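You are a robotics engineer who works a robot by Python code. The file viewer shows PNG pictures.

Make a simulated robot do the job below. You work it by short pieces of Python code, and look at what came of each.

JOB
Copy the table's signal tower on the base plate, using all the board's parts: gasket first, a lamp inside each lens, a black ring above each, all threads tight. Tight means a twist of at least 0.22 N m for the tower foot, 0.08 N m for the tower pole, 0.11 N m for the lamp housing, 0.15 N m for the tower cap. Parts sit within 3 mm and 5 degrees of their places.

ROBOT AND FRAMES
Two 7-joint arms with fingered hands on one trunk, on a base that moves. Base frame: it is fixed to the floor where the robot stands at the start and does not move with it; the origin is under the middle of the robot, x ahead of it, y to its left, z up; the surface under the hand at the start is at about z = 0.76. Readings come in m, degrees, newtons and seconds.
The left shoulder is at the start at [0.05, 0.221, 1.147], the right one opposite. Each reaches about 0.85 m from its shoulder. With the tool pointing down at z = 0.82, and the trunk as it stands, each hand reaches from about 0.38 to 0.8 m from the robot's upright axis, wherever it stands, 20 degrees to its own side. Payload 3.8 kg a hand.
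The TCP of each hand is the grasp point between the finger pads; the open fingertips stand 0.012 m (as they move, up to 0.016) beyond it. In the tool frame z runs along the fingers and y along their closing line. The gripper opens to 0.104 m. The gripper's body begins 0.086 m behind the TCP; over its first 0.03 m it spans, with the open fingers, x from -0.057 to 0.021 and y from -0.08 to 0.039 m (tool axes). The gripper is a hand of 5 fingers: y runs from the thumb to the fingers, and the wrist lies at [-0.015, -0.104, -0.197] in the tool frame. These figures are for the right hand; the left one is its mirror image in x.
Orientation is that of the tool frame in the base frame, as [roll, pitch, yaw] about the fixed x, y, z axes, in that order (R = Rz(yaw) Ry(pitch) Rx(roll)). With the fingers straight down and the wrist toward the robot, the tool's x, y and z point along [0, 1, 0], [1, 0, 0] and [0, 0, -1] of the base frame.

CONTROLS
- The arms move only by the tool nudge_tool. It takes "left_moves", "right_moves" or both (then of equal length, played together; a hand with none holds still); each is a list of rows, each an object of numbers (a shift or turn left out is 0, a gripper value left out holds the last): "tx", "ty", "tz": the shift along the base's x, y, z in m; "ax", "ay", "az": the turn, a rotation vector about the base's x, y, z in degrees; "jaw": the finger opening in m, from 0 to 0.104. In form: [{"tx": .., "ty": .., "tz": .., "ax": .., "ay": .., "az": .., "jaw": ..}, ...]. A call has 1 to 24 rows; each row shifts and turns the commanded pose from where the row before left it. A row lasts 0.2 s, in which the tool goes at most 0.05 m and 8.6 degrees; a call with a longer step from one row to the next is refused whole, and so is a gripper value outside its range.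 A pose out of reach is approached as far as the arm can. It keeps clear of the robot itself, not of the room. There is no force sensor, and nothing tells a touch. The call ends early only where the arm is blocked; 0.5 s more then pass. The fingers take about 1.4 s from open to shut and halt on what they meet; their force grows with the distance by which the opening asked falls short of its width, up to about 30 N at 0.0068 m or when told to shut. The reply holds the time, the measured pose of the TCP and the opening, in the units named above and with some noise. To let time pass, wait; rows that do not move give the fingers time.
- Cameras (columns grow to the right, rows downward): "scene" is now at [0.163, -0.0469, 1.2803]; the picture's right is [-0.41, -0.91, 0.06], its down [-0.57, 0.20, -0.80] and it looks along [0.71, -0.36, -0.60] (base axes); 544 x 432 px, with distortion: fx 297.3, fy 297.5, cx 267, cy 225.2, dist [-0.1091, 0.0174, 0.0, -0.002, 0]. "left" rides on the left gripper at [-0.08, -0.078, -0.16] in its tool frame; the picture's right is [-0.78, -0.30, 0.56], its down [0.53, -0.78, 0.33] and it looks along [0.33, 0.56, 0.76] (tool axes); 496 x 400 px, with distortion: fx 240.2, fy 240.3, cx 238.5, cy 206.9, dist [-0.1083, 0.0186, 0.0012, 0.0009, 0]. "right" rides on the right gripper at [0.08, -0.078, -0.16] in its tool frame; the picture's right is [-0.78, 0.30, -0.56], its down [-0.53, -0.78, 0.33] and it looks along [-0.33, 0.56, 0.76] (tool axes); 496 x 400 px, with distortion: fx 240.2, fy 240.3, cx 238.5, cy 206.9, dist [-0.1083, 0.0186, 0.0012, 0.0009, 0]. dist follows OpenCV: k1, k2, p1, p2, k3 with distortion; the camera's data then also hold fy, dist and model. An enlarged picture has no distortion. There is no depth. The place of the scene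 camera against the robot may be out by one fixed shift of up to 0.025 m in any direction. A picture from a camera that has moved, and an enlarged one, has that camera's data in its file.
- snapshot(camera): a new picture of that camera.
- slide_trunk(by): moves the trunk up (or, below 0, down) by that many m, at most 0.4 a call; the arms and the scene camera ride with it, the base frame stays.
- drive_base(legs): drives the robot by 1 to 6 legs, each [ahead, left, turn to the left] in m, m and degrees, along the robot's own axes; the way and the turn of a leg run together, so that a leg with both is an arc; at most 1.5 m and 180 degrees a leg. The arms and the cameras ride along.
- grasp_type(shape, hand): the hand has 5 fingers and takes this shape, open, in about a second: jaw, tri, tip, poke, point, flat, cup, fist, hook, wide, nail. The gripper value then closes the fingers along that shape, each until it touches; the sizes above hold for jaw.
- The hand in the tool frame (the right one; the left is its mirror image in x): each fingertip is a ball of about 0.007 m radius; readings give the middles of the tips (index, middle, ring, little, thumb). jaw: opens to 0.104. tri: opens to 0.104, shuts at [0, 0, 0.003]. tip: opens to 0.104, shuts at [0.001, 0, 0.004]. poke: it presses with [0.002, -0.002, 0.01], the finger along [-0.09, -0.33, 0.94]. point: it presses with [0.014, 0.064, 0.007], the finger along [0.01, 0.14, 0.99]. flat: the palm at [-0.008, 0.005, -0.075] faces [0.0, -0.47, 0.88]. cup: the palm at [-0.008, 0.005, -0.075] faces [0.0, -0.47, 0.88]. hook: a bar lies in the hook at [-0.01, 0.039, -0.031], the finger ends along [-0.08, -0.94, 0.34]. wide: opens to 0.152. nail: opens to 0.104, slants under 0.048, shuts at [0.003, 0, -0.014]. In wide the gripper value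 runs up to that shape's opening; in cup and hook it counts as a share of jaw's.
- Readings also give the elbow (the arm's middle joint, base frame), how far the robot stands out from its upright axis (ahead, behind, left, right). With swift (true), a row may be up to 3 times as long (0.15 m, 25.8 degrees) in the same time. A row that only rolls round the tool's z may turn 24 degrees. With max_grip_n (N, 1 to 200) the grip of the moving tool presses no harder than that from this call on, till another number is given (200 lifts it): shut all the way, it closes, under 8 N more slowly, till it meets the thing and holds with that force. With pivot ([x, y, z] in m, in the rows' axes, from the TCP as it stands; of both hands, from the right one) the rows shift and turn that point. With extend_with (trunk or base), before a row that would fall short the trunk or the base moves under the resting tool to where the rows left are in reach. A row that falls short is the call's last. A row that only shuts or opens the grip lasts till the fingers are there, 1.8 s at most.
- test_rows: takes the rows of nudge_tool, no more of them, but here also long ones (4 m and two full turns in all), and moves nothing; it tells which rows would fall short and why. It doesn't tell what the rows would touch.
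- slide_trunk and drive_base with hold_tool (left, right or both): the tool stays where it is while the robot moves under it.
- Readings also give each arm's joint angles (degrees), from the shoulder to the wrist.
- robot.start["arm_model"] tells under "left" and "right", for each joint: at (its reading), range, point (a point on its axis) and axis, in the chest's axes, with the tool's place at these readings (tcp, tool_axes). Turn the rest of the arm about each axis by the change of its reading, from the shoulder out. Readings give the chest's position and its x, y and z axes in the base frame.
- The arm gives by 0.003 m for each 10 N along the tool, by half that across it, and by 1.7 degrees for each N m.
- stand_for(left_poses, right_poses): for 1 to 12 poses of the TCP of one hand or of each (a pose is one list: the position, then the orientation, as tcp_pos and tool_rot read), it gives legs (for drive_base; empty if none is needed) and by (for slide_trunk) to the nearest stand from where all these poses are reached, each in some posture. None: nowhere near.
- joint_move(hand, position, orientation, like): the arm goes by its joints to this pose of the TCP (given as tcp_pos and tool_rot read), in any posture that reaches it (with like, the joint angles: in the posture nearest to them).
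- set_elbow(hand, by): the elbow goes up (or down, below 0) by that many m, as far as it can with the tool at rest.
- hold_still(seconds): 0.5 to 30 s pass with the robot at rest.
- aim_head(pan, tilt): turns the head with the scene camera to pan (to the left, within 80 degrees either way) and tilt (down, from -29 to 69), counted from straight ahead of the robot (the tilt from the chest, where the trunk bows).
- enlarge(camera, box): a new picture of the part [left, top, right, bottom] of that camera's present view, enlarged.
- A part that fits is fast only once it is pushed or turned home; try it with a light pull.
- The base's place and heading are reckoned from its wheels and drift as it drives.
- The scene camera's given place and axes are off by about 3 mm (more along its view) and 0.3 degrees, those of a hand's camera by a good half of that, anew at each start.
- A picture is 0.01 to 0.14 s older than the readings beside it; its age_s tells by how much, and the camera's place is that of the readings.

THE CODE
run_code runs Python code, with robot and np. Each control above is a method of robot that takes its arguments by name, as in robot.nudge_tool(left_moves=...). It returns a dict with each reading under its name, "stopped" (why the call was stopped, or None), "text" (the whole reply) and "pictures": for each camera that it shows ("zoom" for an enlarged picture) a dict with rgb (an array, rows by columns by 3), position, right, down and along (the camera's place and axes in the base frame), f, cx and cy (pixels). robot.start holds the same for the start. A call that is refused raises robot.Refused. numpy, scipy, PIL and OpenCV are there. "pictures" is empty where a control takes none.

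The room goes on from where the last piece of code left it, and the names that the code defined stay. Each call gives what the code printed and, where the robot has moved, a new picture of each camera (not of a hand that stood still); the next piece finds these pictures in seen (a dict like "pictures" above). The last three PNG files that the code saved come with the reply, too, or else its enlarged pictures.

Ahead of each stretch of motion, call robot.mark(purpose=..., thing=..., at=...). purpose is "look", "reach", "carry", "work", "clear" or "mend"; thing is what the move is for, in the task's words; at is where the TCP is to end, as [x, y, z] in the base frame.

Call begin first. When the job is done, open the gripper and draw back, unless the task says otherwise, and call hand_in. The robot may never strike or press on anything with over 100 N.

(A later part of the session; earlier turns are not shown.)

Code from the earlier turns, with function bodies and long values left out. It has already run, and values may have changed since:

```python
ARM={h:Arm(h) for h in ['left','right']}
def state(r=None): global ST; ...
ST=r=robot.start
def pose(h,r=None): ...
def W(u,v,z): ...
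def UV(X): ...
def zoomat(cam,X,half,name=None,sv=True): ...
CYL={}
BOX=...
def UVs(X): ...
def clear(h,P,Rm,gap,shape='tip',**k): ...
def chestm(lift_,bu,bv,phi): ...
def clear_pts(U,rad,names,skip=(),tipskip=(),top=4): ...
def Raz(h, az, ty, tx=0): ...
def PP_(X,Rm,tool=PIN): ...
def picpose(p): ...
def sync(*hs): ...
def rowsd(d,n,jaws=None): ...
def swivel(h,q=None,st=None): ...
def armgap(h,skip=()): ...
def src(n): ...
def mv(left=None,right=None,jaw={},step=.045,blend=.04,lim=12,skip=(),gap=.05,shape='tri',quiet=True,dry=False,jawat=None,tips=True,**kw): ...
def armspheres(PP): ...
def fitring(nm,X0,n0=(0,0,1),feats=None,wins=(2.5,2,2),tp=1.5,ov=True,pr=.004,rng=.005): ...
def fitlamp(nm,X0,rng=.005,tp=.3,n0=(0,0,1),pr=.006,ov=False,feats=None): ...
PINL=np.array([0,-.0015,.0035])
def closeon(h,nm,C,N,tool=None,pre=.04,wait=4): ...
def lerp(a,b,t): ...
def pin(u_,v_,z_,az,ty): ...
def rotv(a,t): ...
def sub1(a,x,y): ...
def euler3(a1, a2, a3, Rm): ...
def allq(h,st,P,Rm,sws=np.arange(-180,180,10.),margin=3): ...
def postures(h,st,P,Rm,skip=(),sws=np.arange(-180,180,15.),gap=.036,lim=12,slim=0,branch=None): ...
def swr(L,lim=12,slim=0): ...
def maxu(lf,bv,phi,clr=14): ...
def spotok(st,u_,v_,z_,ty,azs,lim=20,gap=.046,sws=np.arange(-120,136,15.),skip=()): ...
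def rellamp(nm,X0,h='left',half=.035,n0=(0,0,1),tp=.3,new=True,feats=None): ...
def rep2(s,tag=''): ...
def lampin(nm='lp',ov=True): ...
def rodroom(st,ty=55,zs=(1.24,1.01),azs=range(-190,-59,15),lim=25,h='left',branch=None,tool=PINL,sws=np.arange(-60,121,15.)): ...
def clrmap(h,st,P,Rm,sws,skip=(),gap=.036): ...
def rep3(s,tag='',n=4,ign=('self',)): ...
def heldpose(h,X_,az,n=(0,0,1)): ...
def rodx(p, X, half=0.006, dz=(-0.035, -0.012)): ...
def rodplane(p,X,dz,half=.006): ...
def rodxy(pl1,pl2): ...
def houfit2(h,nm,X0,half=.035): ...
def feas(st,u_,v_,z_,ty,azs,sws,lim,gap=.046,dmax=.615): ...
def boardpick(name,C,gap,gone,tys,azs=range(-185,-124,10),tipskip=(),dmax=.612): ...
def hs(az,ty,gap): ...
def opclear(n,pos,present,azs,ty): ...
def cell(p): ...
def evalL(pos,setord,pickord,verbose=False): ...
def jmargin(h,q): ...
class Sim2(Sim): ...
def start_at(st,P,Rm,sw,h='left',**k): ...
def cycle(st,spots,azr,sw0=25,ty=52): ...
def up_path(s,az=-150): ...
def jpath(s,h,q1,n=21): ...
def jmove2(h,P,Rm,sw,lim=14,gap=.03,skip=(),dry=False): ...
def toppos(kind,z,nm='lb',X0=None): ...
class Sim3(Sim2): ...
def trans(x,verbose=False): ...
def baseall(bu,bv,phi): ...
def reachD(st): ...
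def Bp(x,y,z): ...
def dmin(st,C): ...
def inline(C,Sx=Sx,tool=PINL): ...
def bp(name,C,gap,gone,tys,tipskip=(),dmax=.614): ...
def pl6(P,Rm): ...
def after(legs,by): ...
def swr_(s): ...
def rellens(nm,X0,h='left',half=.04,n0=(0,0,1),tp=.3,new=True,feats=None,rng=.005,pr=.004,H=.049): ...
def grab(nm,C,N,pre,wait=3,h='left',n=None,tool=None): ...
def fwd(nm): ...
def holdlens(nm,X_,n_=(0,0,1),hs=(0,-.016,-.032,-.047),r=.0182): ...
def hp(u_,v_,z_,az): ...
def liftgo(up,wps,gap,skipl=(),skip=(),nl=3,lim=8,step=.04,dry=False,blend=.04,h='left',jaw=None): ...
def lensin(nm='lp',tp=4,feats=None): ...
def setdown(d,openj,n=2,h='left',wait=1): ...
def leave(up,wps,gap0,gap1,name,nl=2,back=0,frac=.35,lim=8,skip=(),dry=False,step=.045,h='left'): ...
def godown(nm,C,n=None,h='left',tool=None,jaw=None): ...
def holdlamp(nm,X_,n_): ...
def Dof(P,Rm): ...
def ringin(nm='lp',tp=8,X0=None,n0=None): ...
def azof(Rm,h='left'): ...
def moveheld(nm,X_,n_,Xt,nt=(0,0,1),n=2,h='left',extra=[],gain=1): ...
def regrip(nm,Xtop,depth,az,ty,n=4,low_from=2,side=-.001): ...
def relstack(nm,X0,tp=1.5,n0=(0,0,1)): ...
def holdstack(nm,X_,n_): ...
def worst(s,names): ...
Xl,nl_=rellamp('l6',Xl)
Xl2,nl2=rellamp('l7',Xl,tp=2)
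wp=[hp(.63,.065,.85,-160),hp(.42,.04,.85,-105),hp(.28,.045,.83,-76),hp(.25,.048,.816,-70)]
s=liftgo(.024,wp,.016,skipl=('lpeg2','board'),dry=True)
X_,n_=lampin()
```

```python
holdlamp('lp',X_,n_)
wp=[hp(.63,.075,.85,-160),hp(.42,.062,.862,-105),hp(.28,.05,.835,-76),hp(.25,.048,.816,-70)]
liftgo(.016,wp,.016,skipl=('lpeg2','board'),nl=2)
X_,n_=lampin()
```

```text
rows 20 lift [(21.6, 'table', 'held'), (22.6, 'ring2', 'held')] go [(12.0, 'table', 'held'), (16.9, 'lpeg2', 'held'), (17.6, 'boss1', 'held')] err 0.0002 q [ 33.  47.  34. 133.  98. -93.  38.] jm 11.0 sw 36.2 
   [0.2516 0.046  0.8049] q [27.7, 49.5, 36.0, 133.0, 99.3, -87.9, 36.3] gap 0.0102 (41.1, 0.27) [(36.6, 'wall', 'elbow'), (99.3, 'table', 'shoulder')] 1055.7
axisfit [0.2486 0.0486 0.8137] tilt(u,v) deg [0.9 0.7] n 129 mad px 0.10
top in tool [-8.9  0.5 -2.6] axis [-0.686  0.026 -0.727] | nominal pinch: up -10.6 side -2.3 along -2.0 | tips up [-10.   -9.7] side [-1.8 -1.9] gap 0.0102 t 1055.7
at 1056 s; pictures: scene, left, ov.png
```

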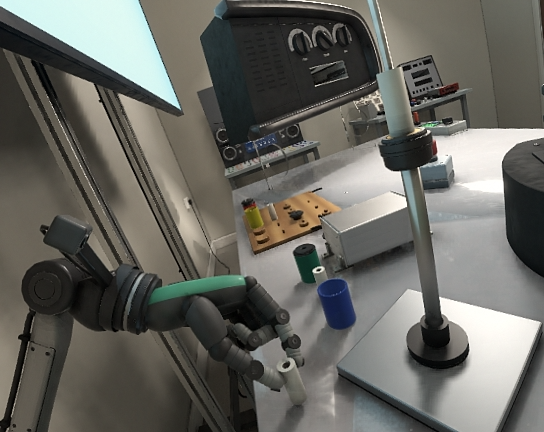

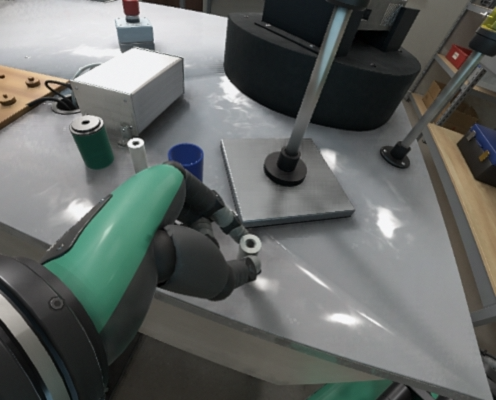

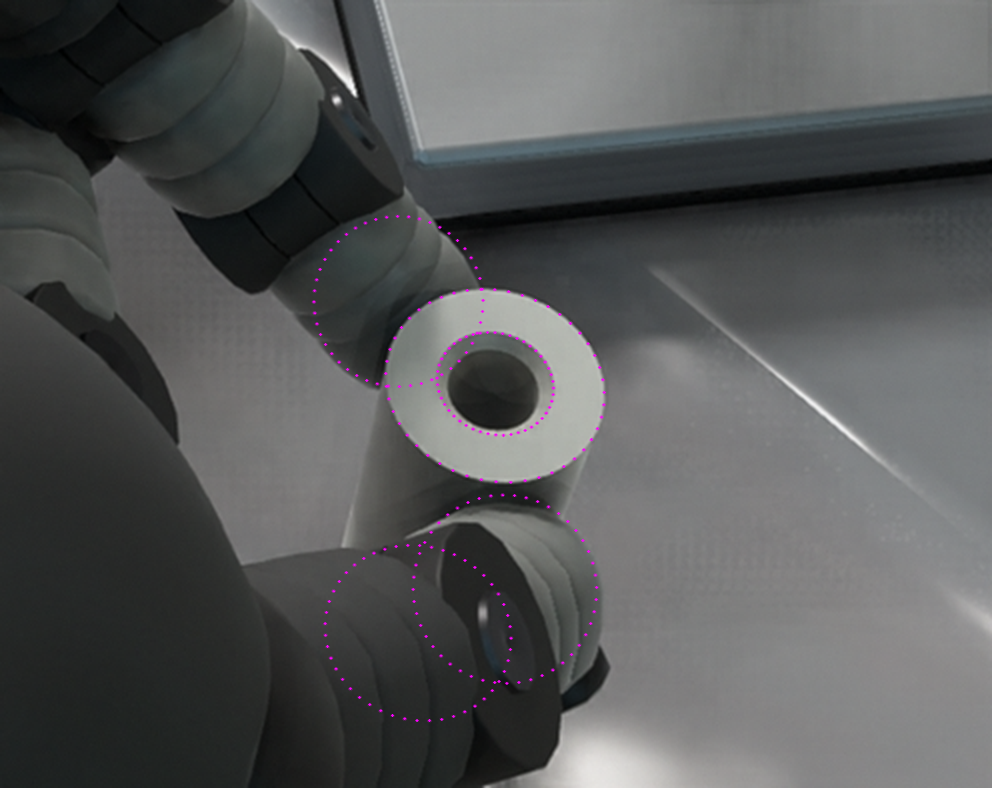

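```python
zoomat('left',W(.4016,.1262,.8063),.035,'l17',sv=False); Xc,_=fitlamp('l17',W(.4016,.1262,.8063))
dz=(Xc[2]+.8060)/2-X_[2]; print(dz)
setdown([0,0,dz-.0007],.032)
Xs,ns=rellamp('l8',X_+[0,0,dz],tp=2)
```

```text
axisfit [0.4003 0.1256 0.8063] tilt(u,v) deg [ 0.  -0.1] n 147 mad px 0.10
-0.007502166187037251
1057.9 gap 0.0284 [0.2518 0.0444 0.7966] None
axisfit [0.2496 0.0483 0.806 ] tilt(u,v) deg [ 0.1 -0.2] n 128 mad px 0.10
top in tool [-9.4 -0.1 -2.1] axis [-0.687  0.006 -0.726] | nominal pinch: up -10.6 side -3.0 along -1.4 | tips up [-10.6 -11.3] side [-3.4 -2.6] gap 0.0284 t 1057.9
at 1058 s; pictures: scene, left, ov.png
```

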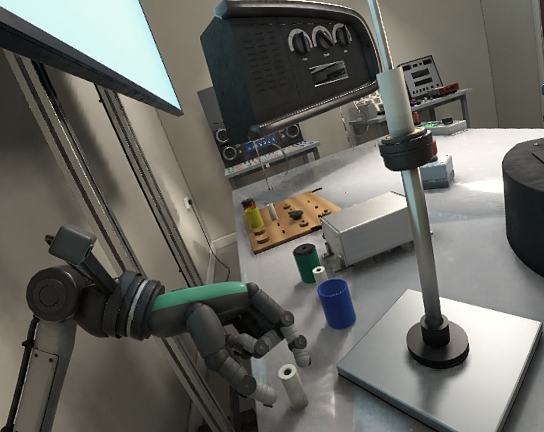

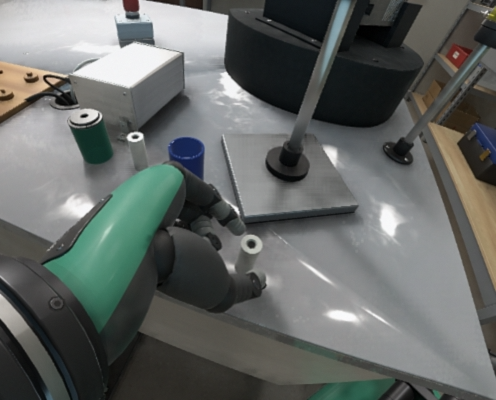

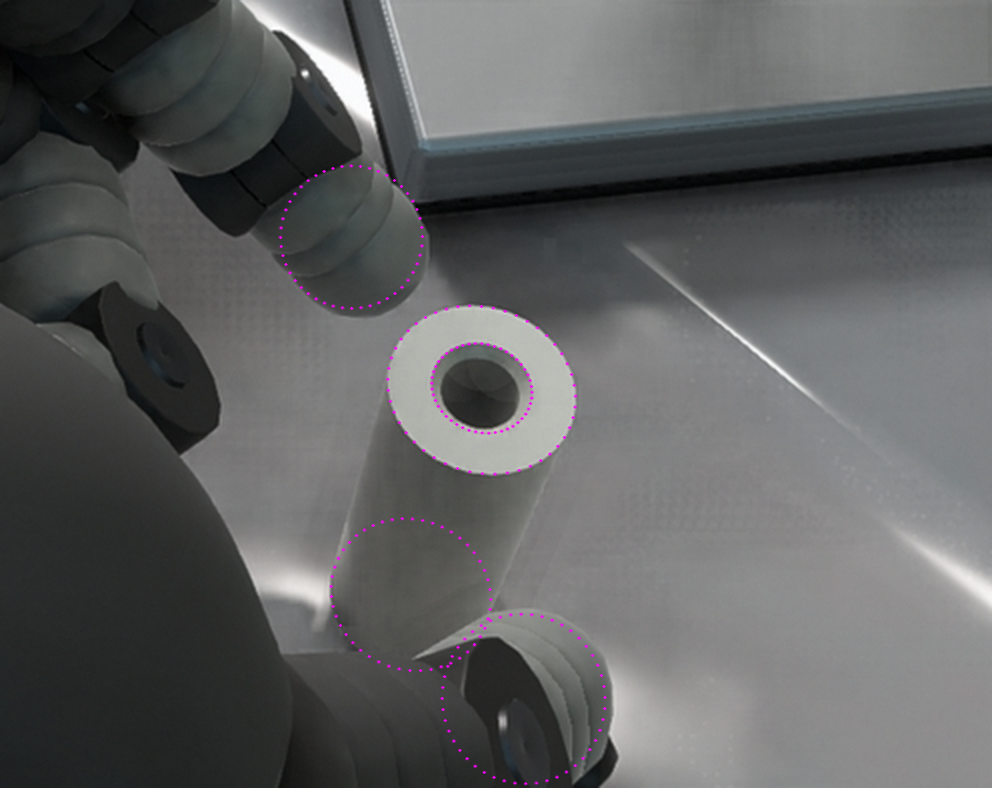

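```python
U=UV(Xs); CYL['lampa']=(U[0],U[1],.0087,.76,.807); sync('left')
CYL['lpeg2']=(.7309,.1195,.003,.772,.7855); CYL['lpeg1']=(.6705,.1205,.003,.772,.7855); BOX['board']=((.625,.945),(.0325,.2695),(.76,.7725))
res=[]
for oy in (0,.005):
  for ty in range(34,53,2):
    for az in range(-195,-139,3):
        P,Rm=PP_(W(.7328,.169,.7832),Raz('left',az,ty),PINL+[0,oy,0]); D=Dof(P,Rm)
        if D>.616: continue
        c=clear('left',P,Rm,.046+2*oy,'tip',skip=('ring2','ped2','rpeg2'),tipskip=('board','table'),top=2); res.append((c[0][0],oy,ty,az,D,c[0][1:],c[1]))
for oy in (0,.005):
    for r_ in sorted([r_ for r_ in res if r_[1]==oy],reverse=True)[:7]: print(r_)
```

```text
(2.3, 0, 48, -177, 0.614, ('lpeg2', 'middle'), (2.6, 'board', 'little'))
(0.4, 0, 50, -174, 0.606, ('board', 'little'), (0.7, 'lpeg2', 'ring'))
(0.4, 0, 50, -177, 0.611, ('board', 'little'), (1.3, 'lpeg2', 'middle'))
(0.4, 0, 50, -180, 0.616, ('board', 'little'), (1.4, 'lpeg2', 'middle'))
(0.2, 0, 48, -174, 0.61, ('lpeg2', 'ring'), (2.6, 'board', 'little'))
(-0.0, 0, 46, -174, 0.614, ('lpeg2', 'ring'), (4.8, 'board', 'little'))
(-0.3, 0, 40, -150, 0.616, ('lpeg2', 'ring'), (6.7, 'boss2', 'little'))
(2.7, 0.005, 46, -174, 0.613, ('lpeg2', 'ring'), (4.8, 'board', 'little'))
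(2.6, 0.005, 48, -174, 0.609, ('board', 'little'), (2.8, 'lpeg2', 'middle'))
(2.6, 0.005, 48, -177, 0.614, ('board', 'little'), (3.1, 'lpeg2', 'middle'))
(2.5, 0.005, 44, -174, 0.616, ('lpeg2', 'ring'), (7.0, 'board', 'little'))
(0.9, 0.005, 38, -153, 0.616, ('lpeg2', 'ring'), (8.5, 'rpeg1', 'thumb'))
(0.9, 0.005, 38, -156, 0.616, ('lpeg2', 'ring'), (9.5, 'rpeg1', 'thumb'))
(0.5, 0.005, 48, -171, 0.605, ('lpeg2', 'ring'), (2.6, 'board', 'little'))
at 1058 s; pictures: none, as the robot has not moved
```

```python
CYL['yellow']=(.7908,.0688,.0185,.772,.824); CYL['red']=(.850,.0695,.0183,.772,.823)
for ty in (46,47,48,50):
    o=[]
    for az in (-174,-170,-166,-162,-158):
        P,Rm=PP_(W(.7908,.0688,.8215),Raz('left',az,ty),PINL+[0,.002,0]); P2=P+[0,0,.018]; c=clear('left',P,Rm,.046,'tip',skip=('yellow','boss3'),top=1)[0]; o.append((az,c[0],c[1],Dof(P,Rm),Dof(P2,Rm)))
    print(ty,o)
```

```text
46 [(-174, 18.8, 'lamp3', 0.627, 0.629), (-170, 18.2, 'st1', 0.624, 0.627), (-166, 16.2, 'st1', 0.623, 0.626), (-162, 14.2, 'st1', 0.623, 0.625), (-158, 12.3, 'st1', 0.624, 0.627)]
47 [(-174, 18.6, 'lamp3', 0.625, 0.627), (-170, 18.4, 'st1', 0.622, 0.625), (-166, 16.4, 'st1', 0.621, 0.623), (-162, 14.4, 'st1', 0.621, 0.623), (-158, 12.5, 'st1', 0.622, 0.624)]
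48 [(-174, 18.4, 'lamp3', 0.623, 0.625), (-170, 18.6, 'st1', 0.62, 0.622), (-166, 16.6, 'st1', 0.619, 0.621), (-162, 14.6, 'st1', 0.619, 0.621), (-158, 12.7, 'st1', 0.62, 0.622)]
50 [(-174, 18.1, 'lamp3', 0.619, 0.621), (-170, 19.0, 'st1', 0.616, 0.618), (-166, 16.9, 'st1', 0.615, 0.617), (-162, 14.9, 'st1', 0.615, 0.617), (-158, 13.0, 'st1', 0.616, 0.618)]
at 1058 s; pictures: none, as the robot has not moved
```

```python
wp=[pin(.30,.04,.85,-85,45),pin(.45,.045,.868,-120,50),pin(.66,.06,.865,-160,55),pin(.7908,.0688,.84,-169,56)]
robot.mark(purpose='reach',thing='yellow lens',at=W(.7908,.0688,.811).round(3).tolist())
s=leave(.036,wp,.03,.05,('lampa',),back=.004,dry=True); print(worst(s,('wall','postA','green','lampc','blue','table','self')))
if min(v[0] for v in worst(s,('wall','postA')).values())>15:
    leave(.036,wp,.03,.05,('lampa',),back=.004)
    Xy,ny=rellens('l2',W(.7908,.0688,.8215))
```

```text
rows 19 lift [(30.0, 'platec0', 'tip'), (31.5, 'table', 'tip')] go [(11.3, 'wall', 'elbow'), (12.5, 'yellow', 'tip'), (19.0, 'st2', 'tip')] err 0.0001 q [109.  38. -32.  38.   9. -55. 103.] jm 60.0 sw 39.2 
{'wall': (11.3, 'elbow'), 'blue': (53.4, 'tip'), 'self': (190.9, ''), 'table': (75.9, 'tip'), 'lampc': (72.8, 'tip'), 'green': (66.5, 'tip'), 'postA': (56.5, 'wrist')}
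at 1058 s; pictures: scene
```

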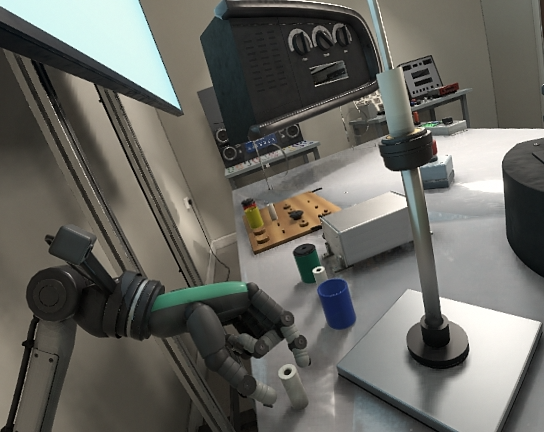

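```python
wp=[pin(.30,.075,.86,-82,43),pin(.45,.095,.875,-120,47),pin(.66,.075,.868,-160,55),pin(.7908,.0688,.84,-169,56)]
s=leave(.036,wp,.03,.05,('lampa',),back=.004,dry=True); print(worst(s,('wall','postA','green','lampc','blue','table','self')))
if min(v[0] for v in worst(s,('wall','postA')).values())>22:
    leave(.036,wp,.03,.05,('lampa',),back=.004)
    Xy,ny=rellens('l2',W(.7908,.0688,.8215))
```

```text
rows 19 lift [(30.0, 'platec0', 'tip'), (31.5, 'table', 'tip')] go [(0.8, 'wall', 'elbow'), (12.5, 'yellow', 'tip'), (19.0, 'st2', 'tip')] err 0.0002 q [-34. 142.  33.  38.  82. -36. 128.] jm 5.0 sw 133.6 
{'wall': (0.8, 'elbow'), 'blue': (42.4, 'tip'), 'self': (188.5, ''), 'lampc': (55.8, 'tip'), 'green': (49.7, 'tip'), 'postA': (65.0, 'fore')}
at 1058 s; pictures: scene
```

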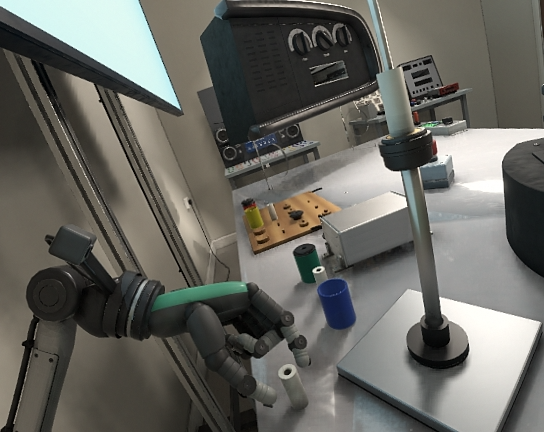

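```python
def trypath(wp,dz=0,up=.036,gap=.05):
    P0,R0=pose('left'); s=Sim3(held={},gap=.03,shape='tip',skip=('lampa',))
    s.arms('lift',left=[(P0+[0,0,up],R0)])
    if dz: s.elbow('e','left',dz)
    sw0=swr_(s); s.skip=(); s.worst={}; s.gap=gap; s.arms('go',blend=.04,left=wp); print(dz,sw0,{k:v[0] for k,v in worst(s,('wall','postA','green','lampc','blue','table')).items()},s.q['left'].round(0),s.swr,s.jm); return s
wA=[pin(.30,.04,.85,-85,45),pin(.45,.045,.868,-120,50),pin(.66,.06,.865,-160,55),pin(.7908,.0688,.84,-169,56)]
wB=[pin(.29,.05,.835,-77,43),pin(.42,.06,.848,-105,44),pin(.63,.07,.85,-158,50),pin(.7908,.0688,.84,-169,56)]
wC=[pin(.32,.045,.835,-78,43),pin(.45,.05,.845,-110,46),pin(.63,.065,.85,-158,52),pin(.7908,.0688,.84,-169,56)]
for w in (wA,wB,wC):
    for dz in (0,-.04): trypath(w,dz)
```

```text
0 42.0 {'wall': 11.5, 'blue': 53.3, 'table': 75.9, 'lampc': 72.8, 'green': 66.5, 'postA': 56.5} [109.  38. -32.  38.   9. -55. 103.] (39.2, 74.0) (11, np.int64(4))
-0.04 26.3 {'blue': 53.3, 'table': 71.7, 'wall': 78.9, 'lampc': 72.8, 'green': 66.4, 'postA': 56.6} [107.  34. -21.  38.   1. -55.  99.] (26.0, 42.0) (11, np.int64(4))
0 42.0 {'wall': 14.8, 'blue': 35.5, 'table': 67.2, 'lampc': 49.7, 'green': 40.2, 'postA': 62.4} [109.  38. -32.  38.   9. -55. 103.] (39.0, 71.3) (11, np.int64(4))
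-0.04 26.3 {'blue': 35.5, 'table': 67.2, 'lampc': 49.7, 'green': 40.2, 'postA': 62.5, 'wall': 93.6} [107.  34. -20.  38.   0. -55.  98.] (26.3, 42.0) (11, np.int64(4))
0 42.0 {'wall': 20.0, 'blue': 37.7, 'table': 65.7, 'lampc': 53.3, 'green': 45.4, 'postA': 50.6} [109.  38. -31.  38.   8. -55. 102.] (38.2, 68.3) (11, np.int64(4))
-0.04 26.3 {'blue': 37.7, 'table': 65.7, 'lampc': 53.3, 'postA': 50.6, 'green': 45.4, 'wall': 88.9} [107.  34. -19.  38.  -1. -55.  98.] (26.1, 42.0) (11, np.int64(4))
at 1058 s; pictures: none, as the robot has not moved
```

```python
robot.mark(purpose='reach',thing='yellow lens',at=W(.7908,.0688,.811).round(3).tolist())
state(robot.nudge_tool(left_moves=rowsd(np.array([0,0,.036]),2)))
state(robot.set_elbow(hand='left',by=-.04)); print(swivel('left'),armgap('left'),UV(ST['left_tcp_pos']))
sync('left')
mv(left=wC,gap=.05,shape='tip',jaw={'left':.05},lim=10)
Xy,ny=rellens('l2',W(.7908,.0688,.8215))
```

```text
(25.5, 0.268) [(99.3, 'table', 'shoulder'), (103.0, 'wall', 'elbow')] [0.254  0.0479 0.833 ]
rows 18 clear [(11.5, 'yellow', 'l', 'tip'), (19.0, 'st2', 'l', 'tip'), (20.2, 'lampa', 'l', 'tip')] err 0.0001 
   left [0.7877 0.0614 0.8395] q [105.0, 34.2, -17.5, 39.1, -1.2, -55.5, 97.8] swivel (25.9, 0.076) [(59.3, 'table', 'elbow'), (76.0, 'postA', 'fore')]
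axisfit [0.7908 0.0686 0.8205] tilt(u,v) deg [ 0.1 -0. ] n 109 mad px 0.24
top in tool [12.8 -4.7 15.3] axis [-0.827  0.002 -0.562] | nominal pinch: up 17.2 side -2.6 along 3.2 | tips up [16.5 17.3] side [-2.2 -3.4] gap 0.0495 t 1063.8
at 1064 s; pictures: scene, left, ov.png
```

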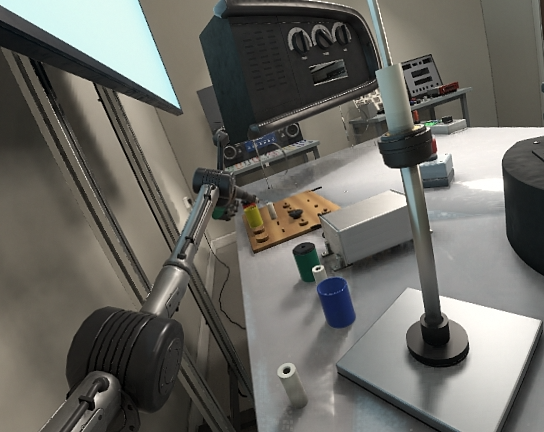

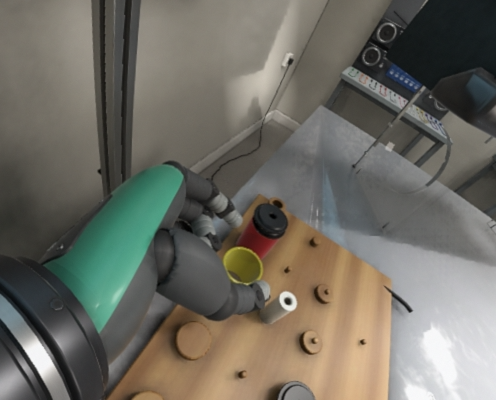

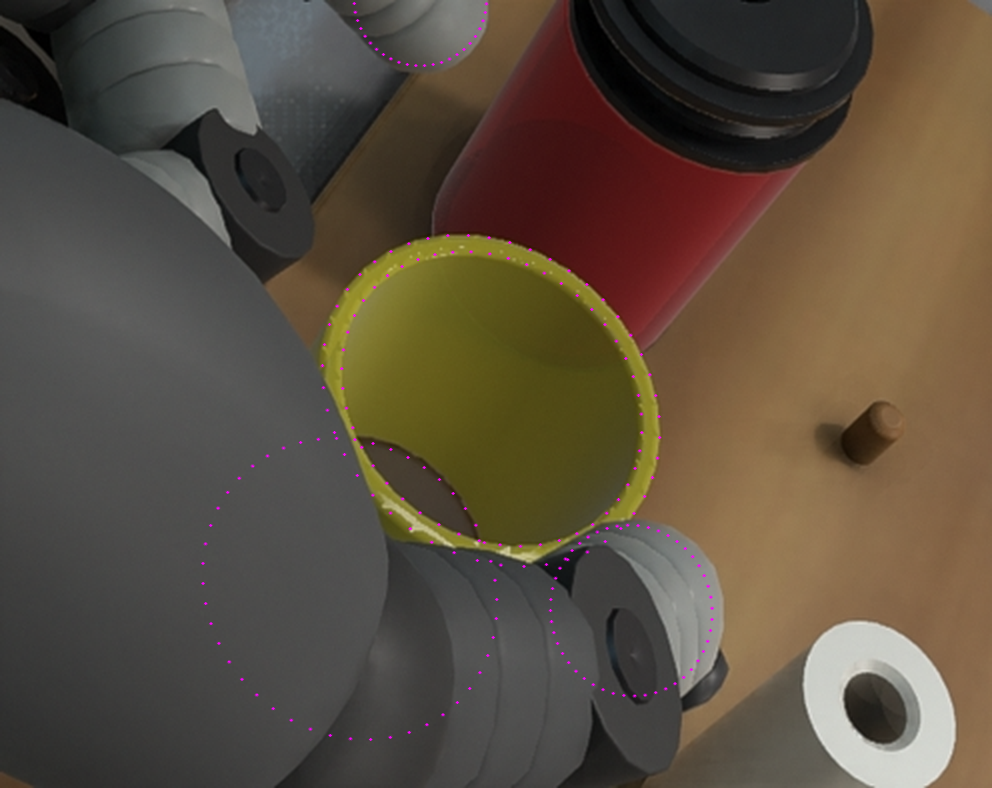

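```python
def godown2(nm,C,n=3,h='left',tool=None,g=1):
    P_,R_=picpose(nm); d=C-(P_+R_@(PINL if tool is None else tool)); print('shift',(d*1000).round(1))
    rows=rowsd(np.array([0,0,d[2]]),n); rows[0]['tx']=float(d[0]*g); rows[0]['ty']=float(d[1]*g)
    r=robot.nudge_tool(**{h+'_moves':rows}); state(r); print(r['time'],r['stopped'],armgap(h)); return r
godown2('l2',Xy+[0,0,-.0105],n=2,g=.8)
Xy,ny=rellens('l3',Xy)
zoomat('left',W(.85,.069,.834),.035,'l19',sv=False); Xrr,nrr=fitring('l19',W(.85,.069,.8345),ov=False,tp=2); print('red stack top',UV(Xrr))
```

```text
shift [ -2.2  -3.4 -27.7]
1064.5 None [(52.9, 'table', 'elbow'), (77.8, 'postA', 'fore')]
axisfit [0.7887 0.0685 0.8218] tilt(u,v) deg [0.1 0.1] n 106 mad px 0.22
top in tool [-7.6 -2.  -1.8] axis [-0.828 -0.001 -0.561] | nominal pinch: up -9.2 side 0.1 along 0.5 | tips up [-10.   -9.1] side [ 0.6 -0.6] gap 0.0495 t 1064.5
axisfit [0.8474 0.0664 0.8352] tilt(u,v) deg [-0.1  0.1] n 139 mad px 0.16
red stack top [0.8474 0.0664 0.8352]
at 1065 s; pictures: scene, left, ov.png
```

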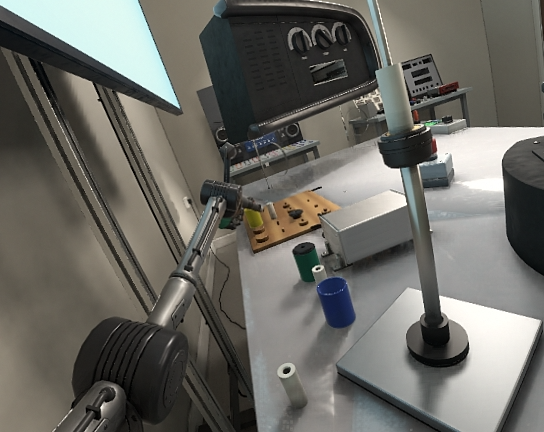

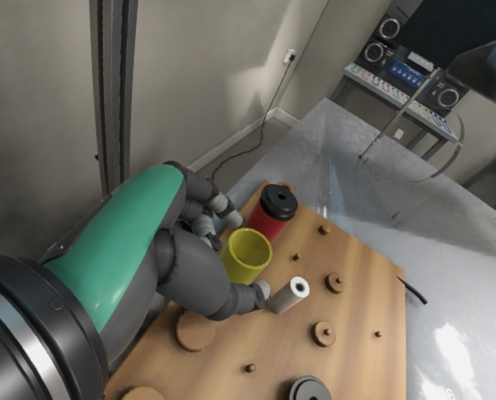

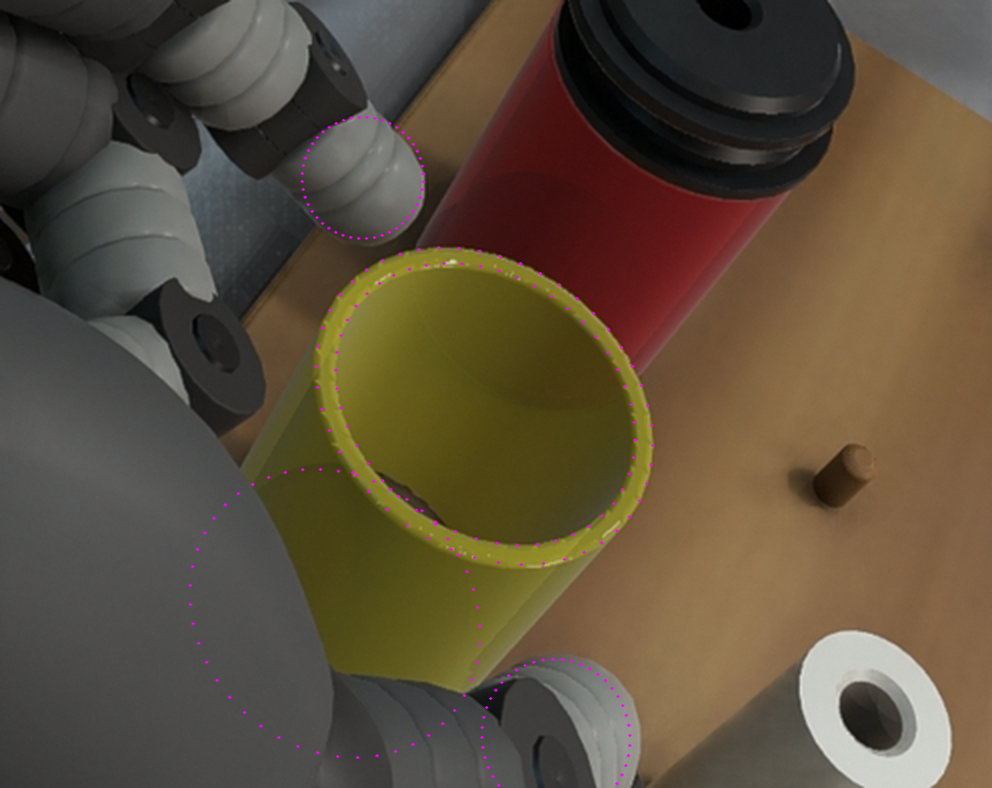

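```python
closeon('left','l3',Xy+[0,0,-.010],3,pre=.044,wait=3)
Xy2,ny2=rellens('l4',Xy,tp=2); holdlens('l4',Xy2,ny2); CYL.pop('yellow',None)
for azY in (-70,-80,-90):
    wp=[hp(.66,.058,.85,-160),hp(.47,.045,.845,-112),hp(.36,.042,.832,azY-8),hp(.322,.042,.820,azY)]
    s=liftgo(.024,wp,.036,skipl=('boss3','board'),dry=True); s.gap=.048; s.arms('d',left=[hp(.322,.042,.81,azY)]); print(worst(s,('wall','postA','green','lampc','lampa','blue','self','platec0','plate0')))
```

```text
shift [-0.5 -0.  -0.8]
1066.6 0.0305 [[-0.0005, 0.0229, 0.0039], [0.0, -0.0241, 0.0031], [0.0086, -0.0034, -0.0527]] None
axisfit [0.7898 0.0678 0.8213] tilt(u,v) deg [-0.  -0.1] n 111 mad px 0.25
top in tool [-8.1 -1.3 -1.5] axis [-0.827  0.002 -0.562] | nominal pinch: up -9.5 side -0.5 along -0.2 | tips up [-9.3 -9.3] side [ 0.2 -0.8] gap 0.0305 t 1066.6
rows 21 lift [(14.3, 'table', 'held'), (22.0, 'st1', 'tip')] go [(10.0, 'boss3', 'held'), (10.0, 'table', 'held'), (10.7, 'boss2', 'held')] err 0.0002 q [ 39.  43.  33. 117.  99. -93.  34.] jm 22.0 sw 28.9 
{'self': (208.8, ''), 'postA': (32.9, 'wrist'), 'green': (43.0, 'held'), 'wall': (70.3, 'elbow'), 'lampc': (54.4, 'tip'), 'blue': (33.7, 'tip'), 'lampa': (45.5, 'tip')}
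rows 20 lift [(14.3, 'table', 'held'), (22.0, 'st1', 'tip')] go [(10.0, 'boss3', 'held'), (10.0, 'table', 'held'), (10.7, 'boss2', 'held')] err 0.0002 q [ 34.  40.  38. 124.  92. -90.  41.] jm 20.0 sw 27.9 
{'self': (197.3, ''), 'postA': (33.4, 'wrist'), 'green': (43.0, 'held'), 'wall': (70.0, 'elbow'), 'lampc': (56.5, 'held'), 'blue': (37.9, 'tip'), 'lampa': (40.4, 'tip'), 'platec0': (58.9, 'held')}
rows 19 lift [(14.3, 'table', 'held'), (22.0, 'st1', 'tip')] go [(10.0, 'boss3', 'held'), (10.0, 'table', 'held'), (10.7, 'boss2', 'held')] err 0.0002 q [ 30.  37.  42. 132.  84. -87.  49.] jm 12.0 sw 27.5 
{'self': (185.4, ''), 'postA': (33.4, 'wrist'), 'green': (42.8, 'held'), 'wall': (67.8, 'elbow'), 'lampc': (56.7, 'held'), 'blue': (43.0, 'tip'), 'lampa': (35.6, 'tip'), 'platec0': (59.3, 'held')}
at 1067 s; pictures: scene, left, ov.png
```

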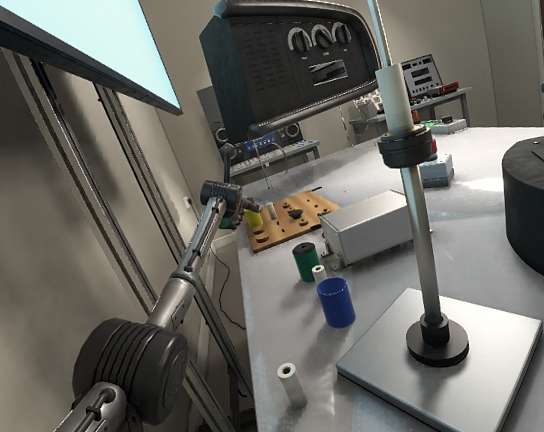

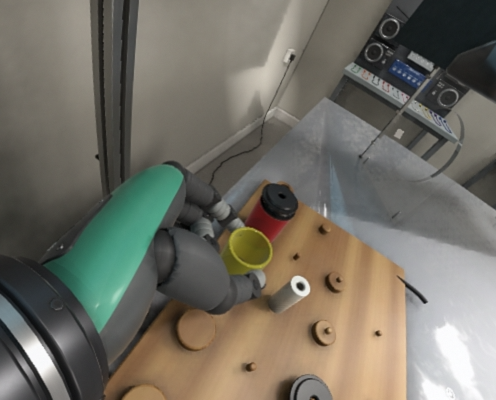

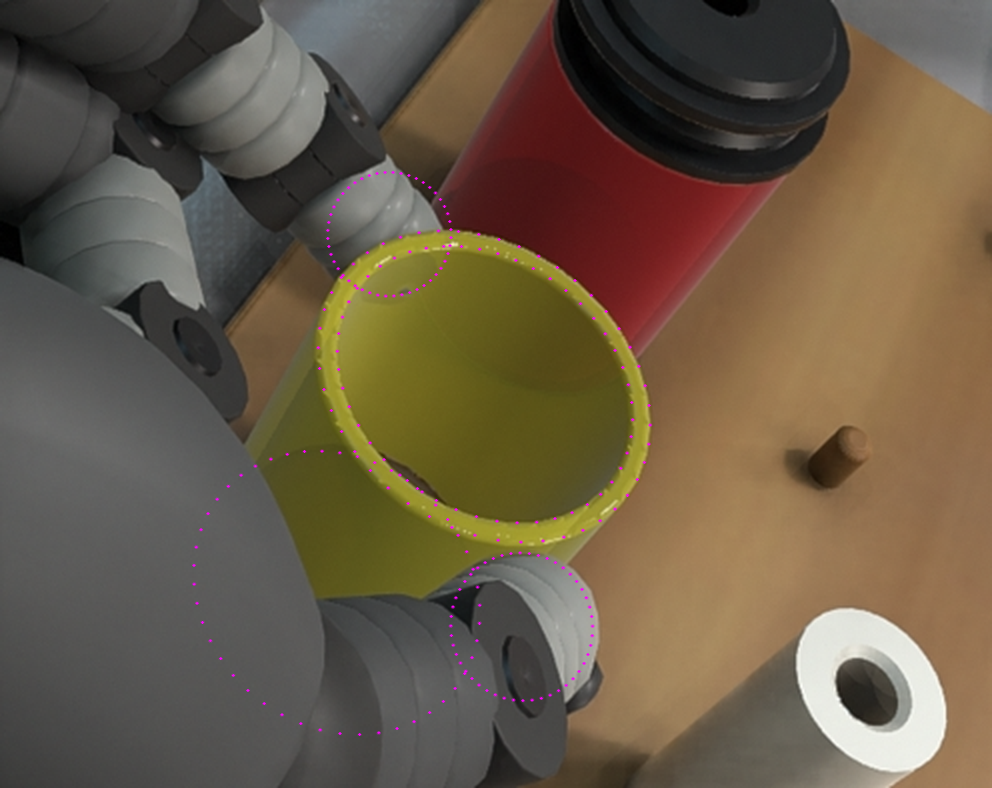

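```python
robot.mark(purpose='carry',thing='yellow lens',at=W(.322,.044,.80).round(3).tolist())
wp=[hp(.66,.06,.851,-160),hp(.47,.052,.845,-114),hp(.36,.046,.832,-88),hp(.322,.044,.820,-80)]
liftgo(.025,wp,.036,skipl=('boss3','board'))
X_,n_=lensin()
zoomat('left',W(.2496,.0483,.806),.035,'l17',sv=False); Xc,_=fitlamp('l17',W(.2496,.0483,.806))
```

```text
rows 20 lift [(14.3, 'table', 'held'), (22.0, 'st1', 'tip')] go [(10.0, 'table', 'held'), (11.0, 'boss3', 'held'), (11.7, 'boss2', 'held')] err 0.0002 q [ 34.  40.  38. 124.  92. -90.  41.] jm 20.0 sw 28.0 
   [0.3238 0.0446 0.8126] q [32.6, 41.2, 37.2, 124.4, 92.3, -87.7, 41.0] gap 0.0302 (30.5, 0.259) [(67.4, 'wall', 'elbow'), (76.9, 'postA', 'wr')] 1071.1
axisfit [0.3224 0.0476 0.8205] tilt(u,v) deg [-0.4  1.1] n 93 mad px 0.18
top in tool [-8.  -1.  -1.2] axis [-0.835  0.006 -0.55 ] | nominal pinch: up -9.2 side -0.4 along -0.5 | tips up [-8.9 -9.2] side [ 0.2 -0.8] gap 0.0302 t 1071.1
axisfit [0.2492 0.0479 0.8056] tilt(u,v) deg [-0.1  0.1] n 136 mad px 0.13
at 1071 s; pictures: scene, left, ov.png
```

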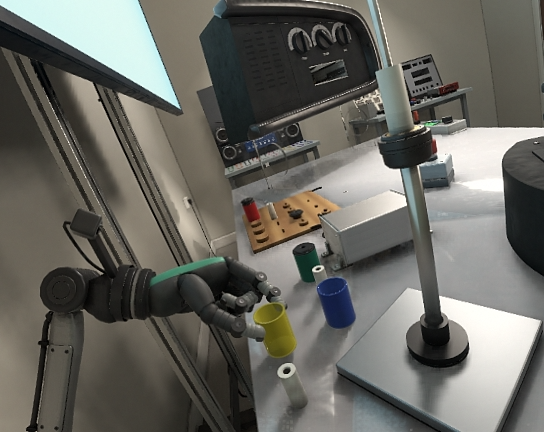

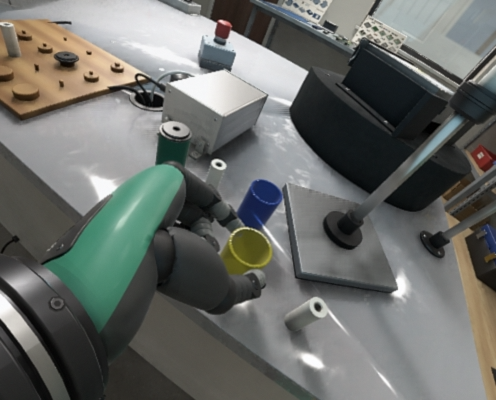

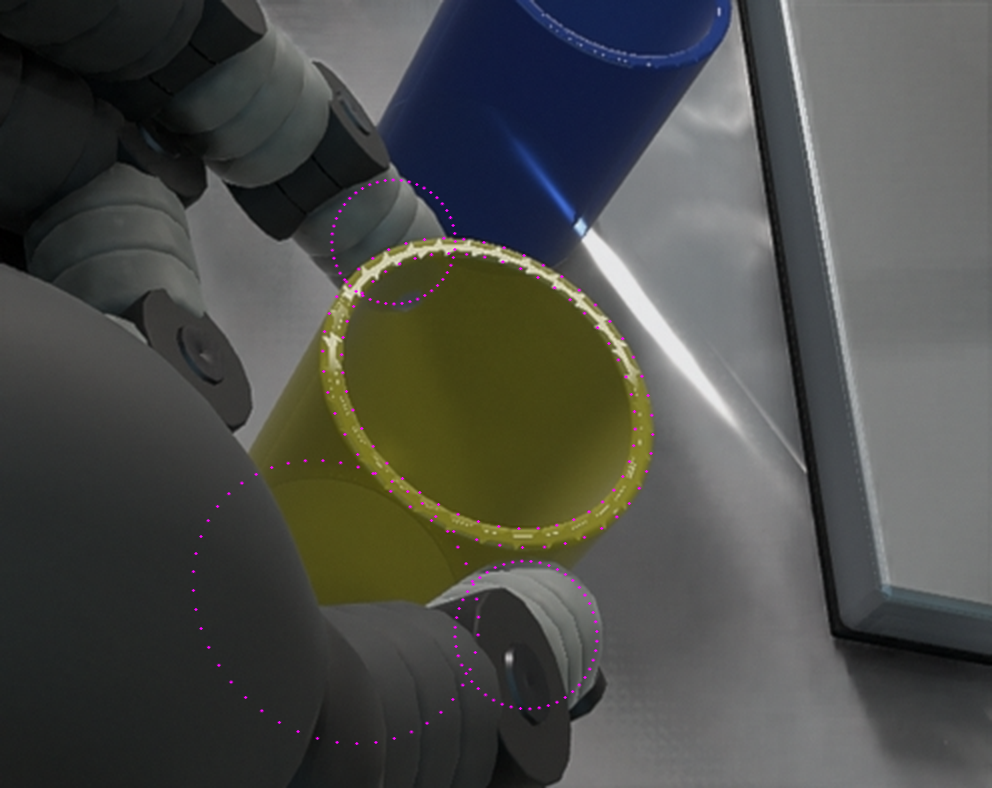

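```python
dz=Xc[2]+.0045-X_[2]; print(dz)
setdown([0,0,dz-.0005],.048)
Xs,ns=rellens('l4',X_+[0,0,dz],tp=2)
U=UV(Xs); CYL['yellow']=(U[0],U[1],.0185,.76,.811); XY_=Xs.copy(); sync('left')
PR2=PINL+[0,.0025,0]
e=PP_(W(.7325,.169,.800),Raz('left',-176,47),PR2); print(Dof(*e))
wp=[pin(.38,.05,.845,-92,52),pin(.50,.07,.86,-125,48),pin(.66,.13,.845,-168,47),PP_(W(.722,.162,.812),Raz('left',-176,47),PR2),e]
s=leave(.034,wp,.048,.048,('yellow',),back=.004,dry=True); print(worst(s,('wall','postA','green','lampc','lampa','blue','box','table','lamp3')))
s.worst={}; s.skip=('ring2','ped2','rpeg2'); s.arms('d',left=[PP_(W(.7325,.169,.7832),Raz('left',-176,47),PR2)]); rep3(s,'down',n=6)
```

```text
-0.010419283999585471
1073.1 gap 0.0471 [0.3244 0.0433 0.8006] None
axisfit [0.3216 0.0463 0.8111] tilt(u,v) deg [-0.2 -0. ] n 101 mad px 0.21
top in tool [-9.7 -1.1 -2.6] axis [-0.825 -0.004 -0.565] | nominal pinch: up -11.5 side -0.4 along -0.4 | tips up [-11.6 -10.3] side [-0.3 -0.3] gap 0.0471 t 1073.1
0.615
rows 17 lift [(27.5, 'table', 'little'), (35.0, 'blue', 'tip')] go [(9.4, 'ring2', 'tip'), (14.0, 'lpeg2', 'ring'), (14.9, 'lpeg1', 'little')] err 0.0002 q [113.  23. -38.  31.  -0. -67. 112.] jm 46.0 sw 40.8 
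{'blue': (47.5, 'tip'), 'lampa': (61.6, 'tip'), 'lampc': (55.6, 'tip'), 'wall': (49.4, 'elbow'), 'green': (44.4, 'tip'), 'postA': (60.2, 'wrist'), 'box': (52.6, 'tip'), 'table': (86.8, 'little')}
down err 0.0002 [(3.0, 'lpeg2', 'l', 'middle'), (3.1, 'board', 'l', 'tip'), (5.1, 'lpeg1', 'l', 'little'), (9.5, 'boss1', 'l', 'palm'), (26.8, 'wall', '', 'base'), (35.5, 'screen', '', 'head')] self {'l': 172.1, 'r': 14.0} sw 41.4 14.9
at 1073 s; pictures: scene, left, ov.png
```

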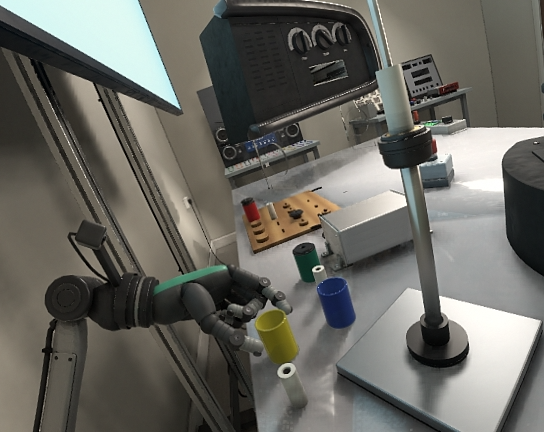

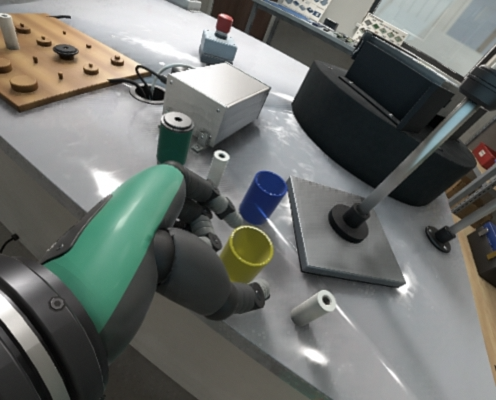

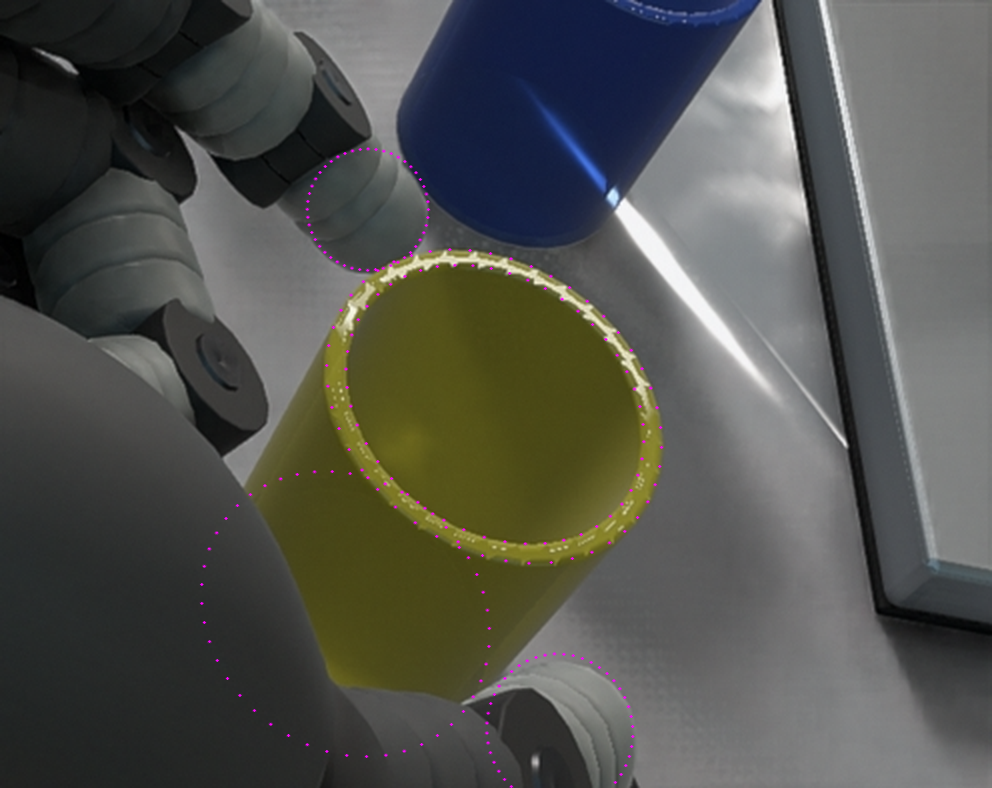

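```python
robot.mark(purpose='reach',thing='black ring',at=W(.7325,.169,.783).round(3).tolist())
leave(.034,wp,.048,.048,('yellow',),back=.004)
Xr,nr=relstack('l9',W(.7325,.169,.788))
```

```text
rows 17 lift [(27.5, 'table', 'little'), (35.0, 'blue', 'tip')] go [(9.4, 'ring2', 'tip'), (14.0, 'lpeg2', 'ring'), (14.9, 'lpeg1', 'little')] err 0.0002 q [113.  23. -38.  31.  -0. -67. 112.] jm 46.0 sw 40.8 
   [0.7287 0.1664 0.8004] q [111.1, 23.1, -35.1, 31.3, -2.7, -67.1, 112.1] gap 0.0476 (38.5, 0.055) [(17.6, 'yellow', 'elbow'), (30.7, 'lampa', 'elbow')] 1077.0
axisfit [0.7321 0.1691 0.7887] tilt(u,v) deg [-0.2  0.1] n 148 mad px 0.10
centre in tool [ 9.7 -2.2 12.6] axis [-0.734 -0.003 -0.679] | nominal pinch: up 13.3 side -0.1 along 0.7 | tips up [13.1 14.4] side [-0.   0.1] gap 0.0476 t 1077.0
at 1077 s; pictures: scene, left, ov.png
```

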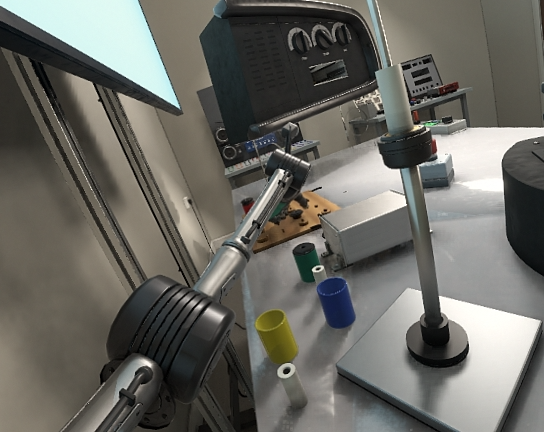

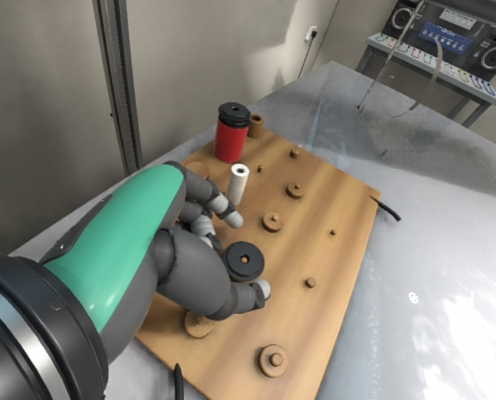

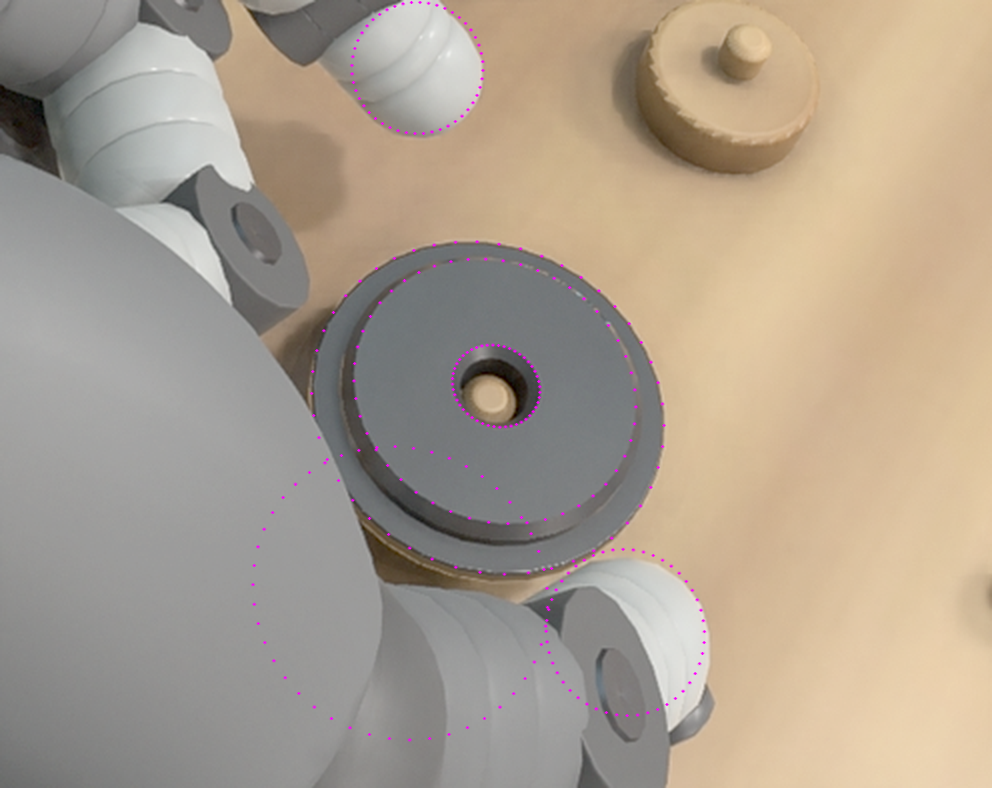

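```python
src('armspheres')
class Sim4(Sim3):
    def check(s):
        Sim3.check(s); Pc,Rc=chestm(*s.st); PP=Pc+ARM['left'].fk(s.q['left'],True)[2]@Rc.T; Xa,rad,names=armspheres(PP)
        for c in clear_pts(UVs(Xa[1:]),rad[1:],names[1:],top=6):
            s.aw=getattr(s,'aw',{}); 
            if c[1] not in s.aw or c[0]<s.aw[c[1]][0]: s.aw[c[1]]=(c[0],c[2],s.tag)
    def arep(s,n=4):
        print('   arm:',sorted((v[0],k,v[1],v[2]) for k,v in s.aw.items())[:n],'sw',s.swr,'jm',s.jm); s.aw={}
print(UV(ST['left_elbow']))
P0,R0=picpose('l9')
s=Sim4(gap=.046,shape='tip'); s.arms('d',left=[(P0+[0,0,-.015],R0)]); s.arep(); s.arms('u',left=[(P0+[0,0,.01],R0)]); s.arep()
s.arms('go',left=[pin(.70,.11,.83,-168,47),pin(.62,.06,.84,-155,47),pin(.47,.05,.845,-114,47),pin(.322,.046,.83,-80,47)]); s.arep()
```

```text
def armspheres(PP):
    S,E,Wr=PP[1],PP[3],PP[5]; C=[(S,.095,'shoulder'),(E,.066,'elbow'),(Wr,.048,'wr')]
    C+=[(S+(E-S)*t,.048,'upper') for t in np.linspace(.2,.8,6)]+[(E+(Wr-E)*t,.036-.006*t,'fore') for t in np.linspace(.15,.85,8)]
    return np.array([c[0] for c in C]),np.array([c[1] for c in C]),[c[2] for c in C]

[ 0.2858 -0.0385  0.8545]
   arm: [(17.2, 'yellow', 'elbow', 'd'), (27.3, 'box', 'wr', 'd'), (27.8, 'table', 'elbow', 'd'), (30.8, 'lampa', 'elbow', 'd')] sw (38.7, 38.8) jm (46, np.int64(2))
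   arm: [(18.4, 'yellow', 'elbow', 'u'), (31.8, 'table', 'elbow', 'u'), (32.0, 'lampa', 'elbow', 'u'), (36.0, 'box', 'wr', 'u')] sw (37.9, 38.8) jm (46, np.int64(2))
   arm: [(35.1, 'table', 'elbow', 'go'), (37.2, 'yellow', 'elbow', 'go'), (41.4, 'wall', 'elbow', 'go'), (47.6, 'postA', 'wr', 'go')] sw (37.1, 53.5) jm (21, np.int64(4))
at 1077 s; pictures: none, as the robot has not moved
```

```python
PR2=PINL+[0,.0015,0]
godown2('l9',Xr+[0,0,-.0041-.0010]+.0003*fwd('l9'),n=2,tool=PR2)
Xr,nr=relstack('l10',Xr); print(ST['left_fingertips'])
```

```text
shift [ -1.9  -1.2 -14.3]
1077.9 None [(14.3, 'yellow', 'elbow'), (19.6, 'box', 'wr')]
axisfit [0.7316 0.1675 0.7886] tilt(u,v) deg [-0.1  0.1] n 144 mad px 0.10
centre in tool [0.6 0.6 2. ] axis [-0.735 -0.002 -0.678] | nominal pinch: up -0.6 side 1.5 along -2.1 | tips up [-0.7  0.5] side [1.6 1.7] gap 0.0476 t 1077.9
[[0.0, 0.031, 0.0036], [0.0081, -0.0048, -0.0478], [0.025, -0.0069, -0.055], [0.0368, -0.0082, -0.062], [-0.0009, -0.0318, 0.003]]
at 1078 s; pictures: scene, left, ov.png
```

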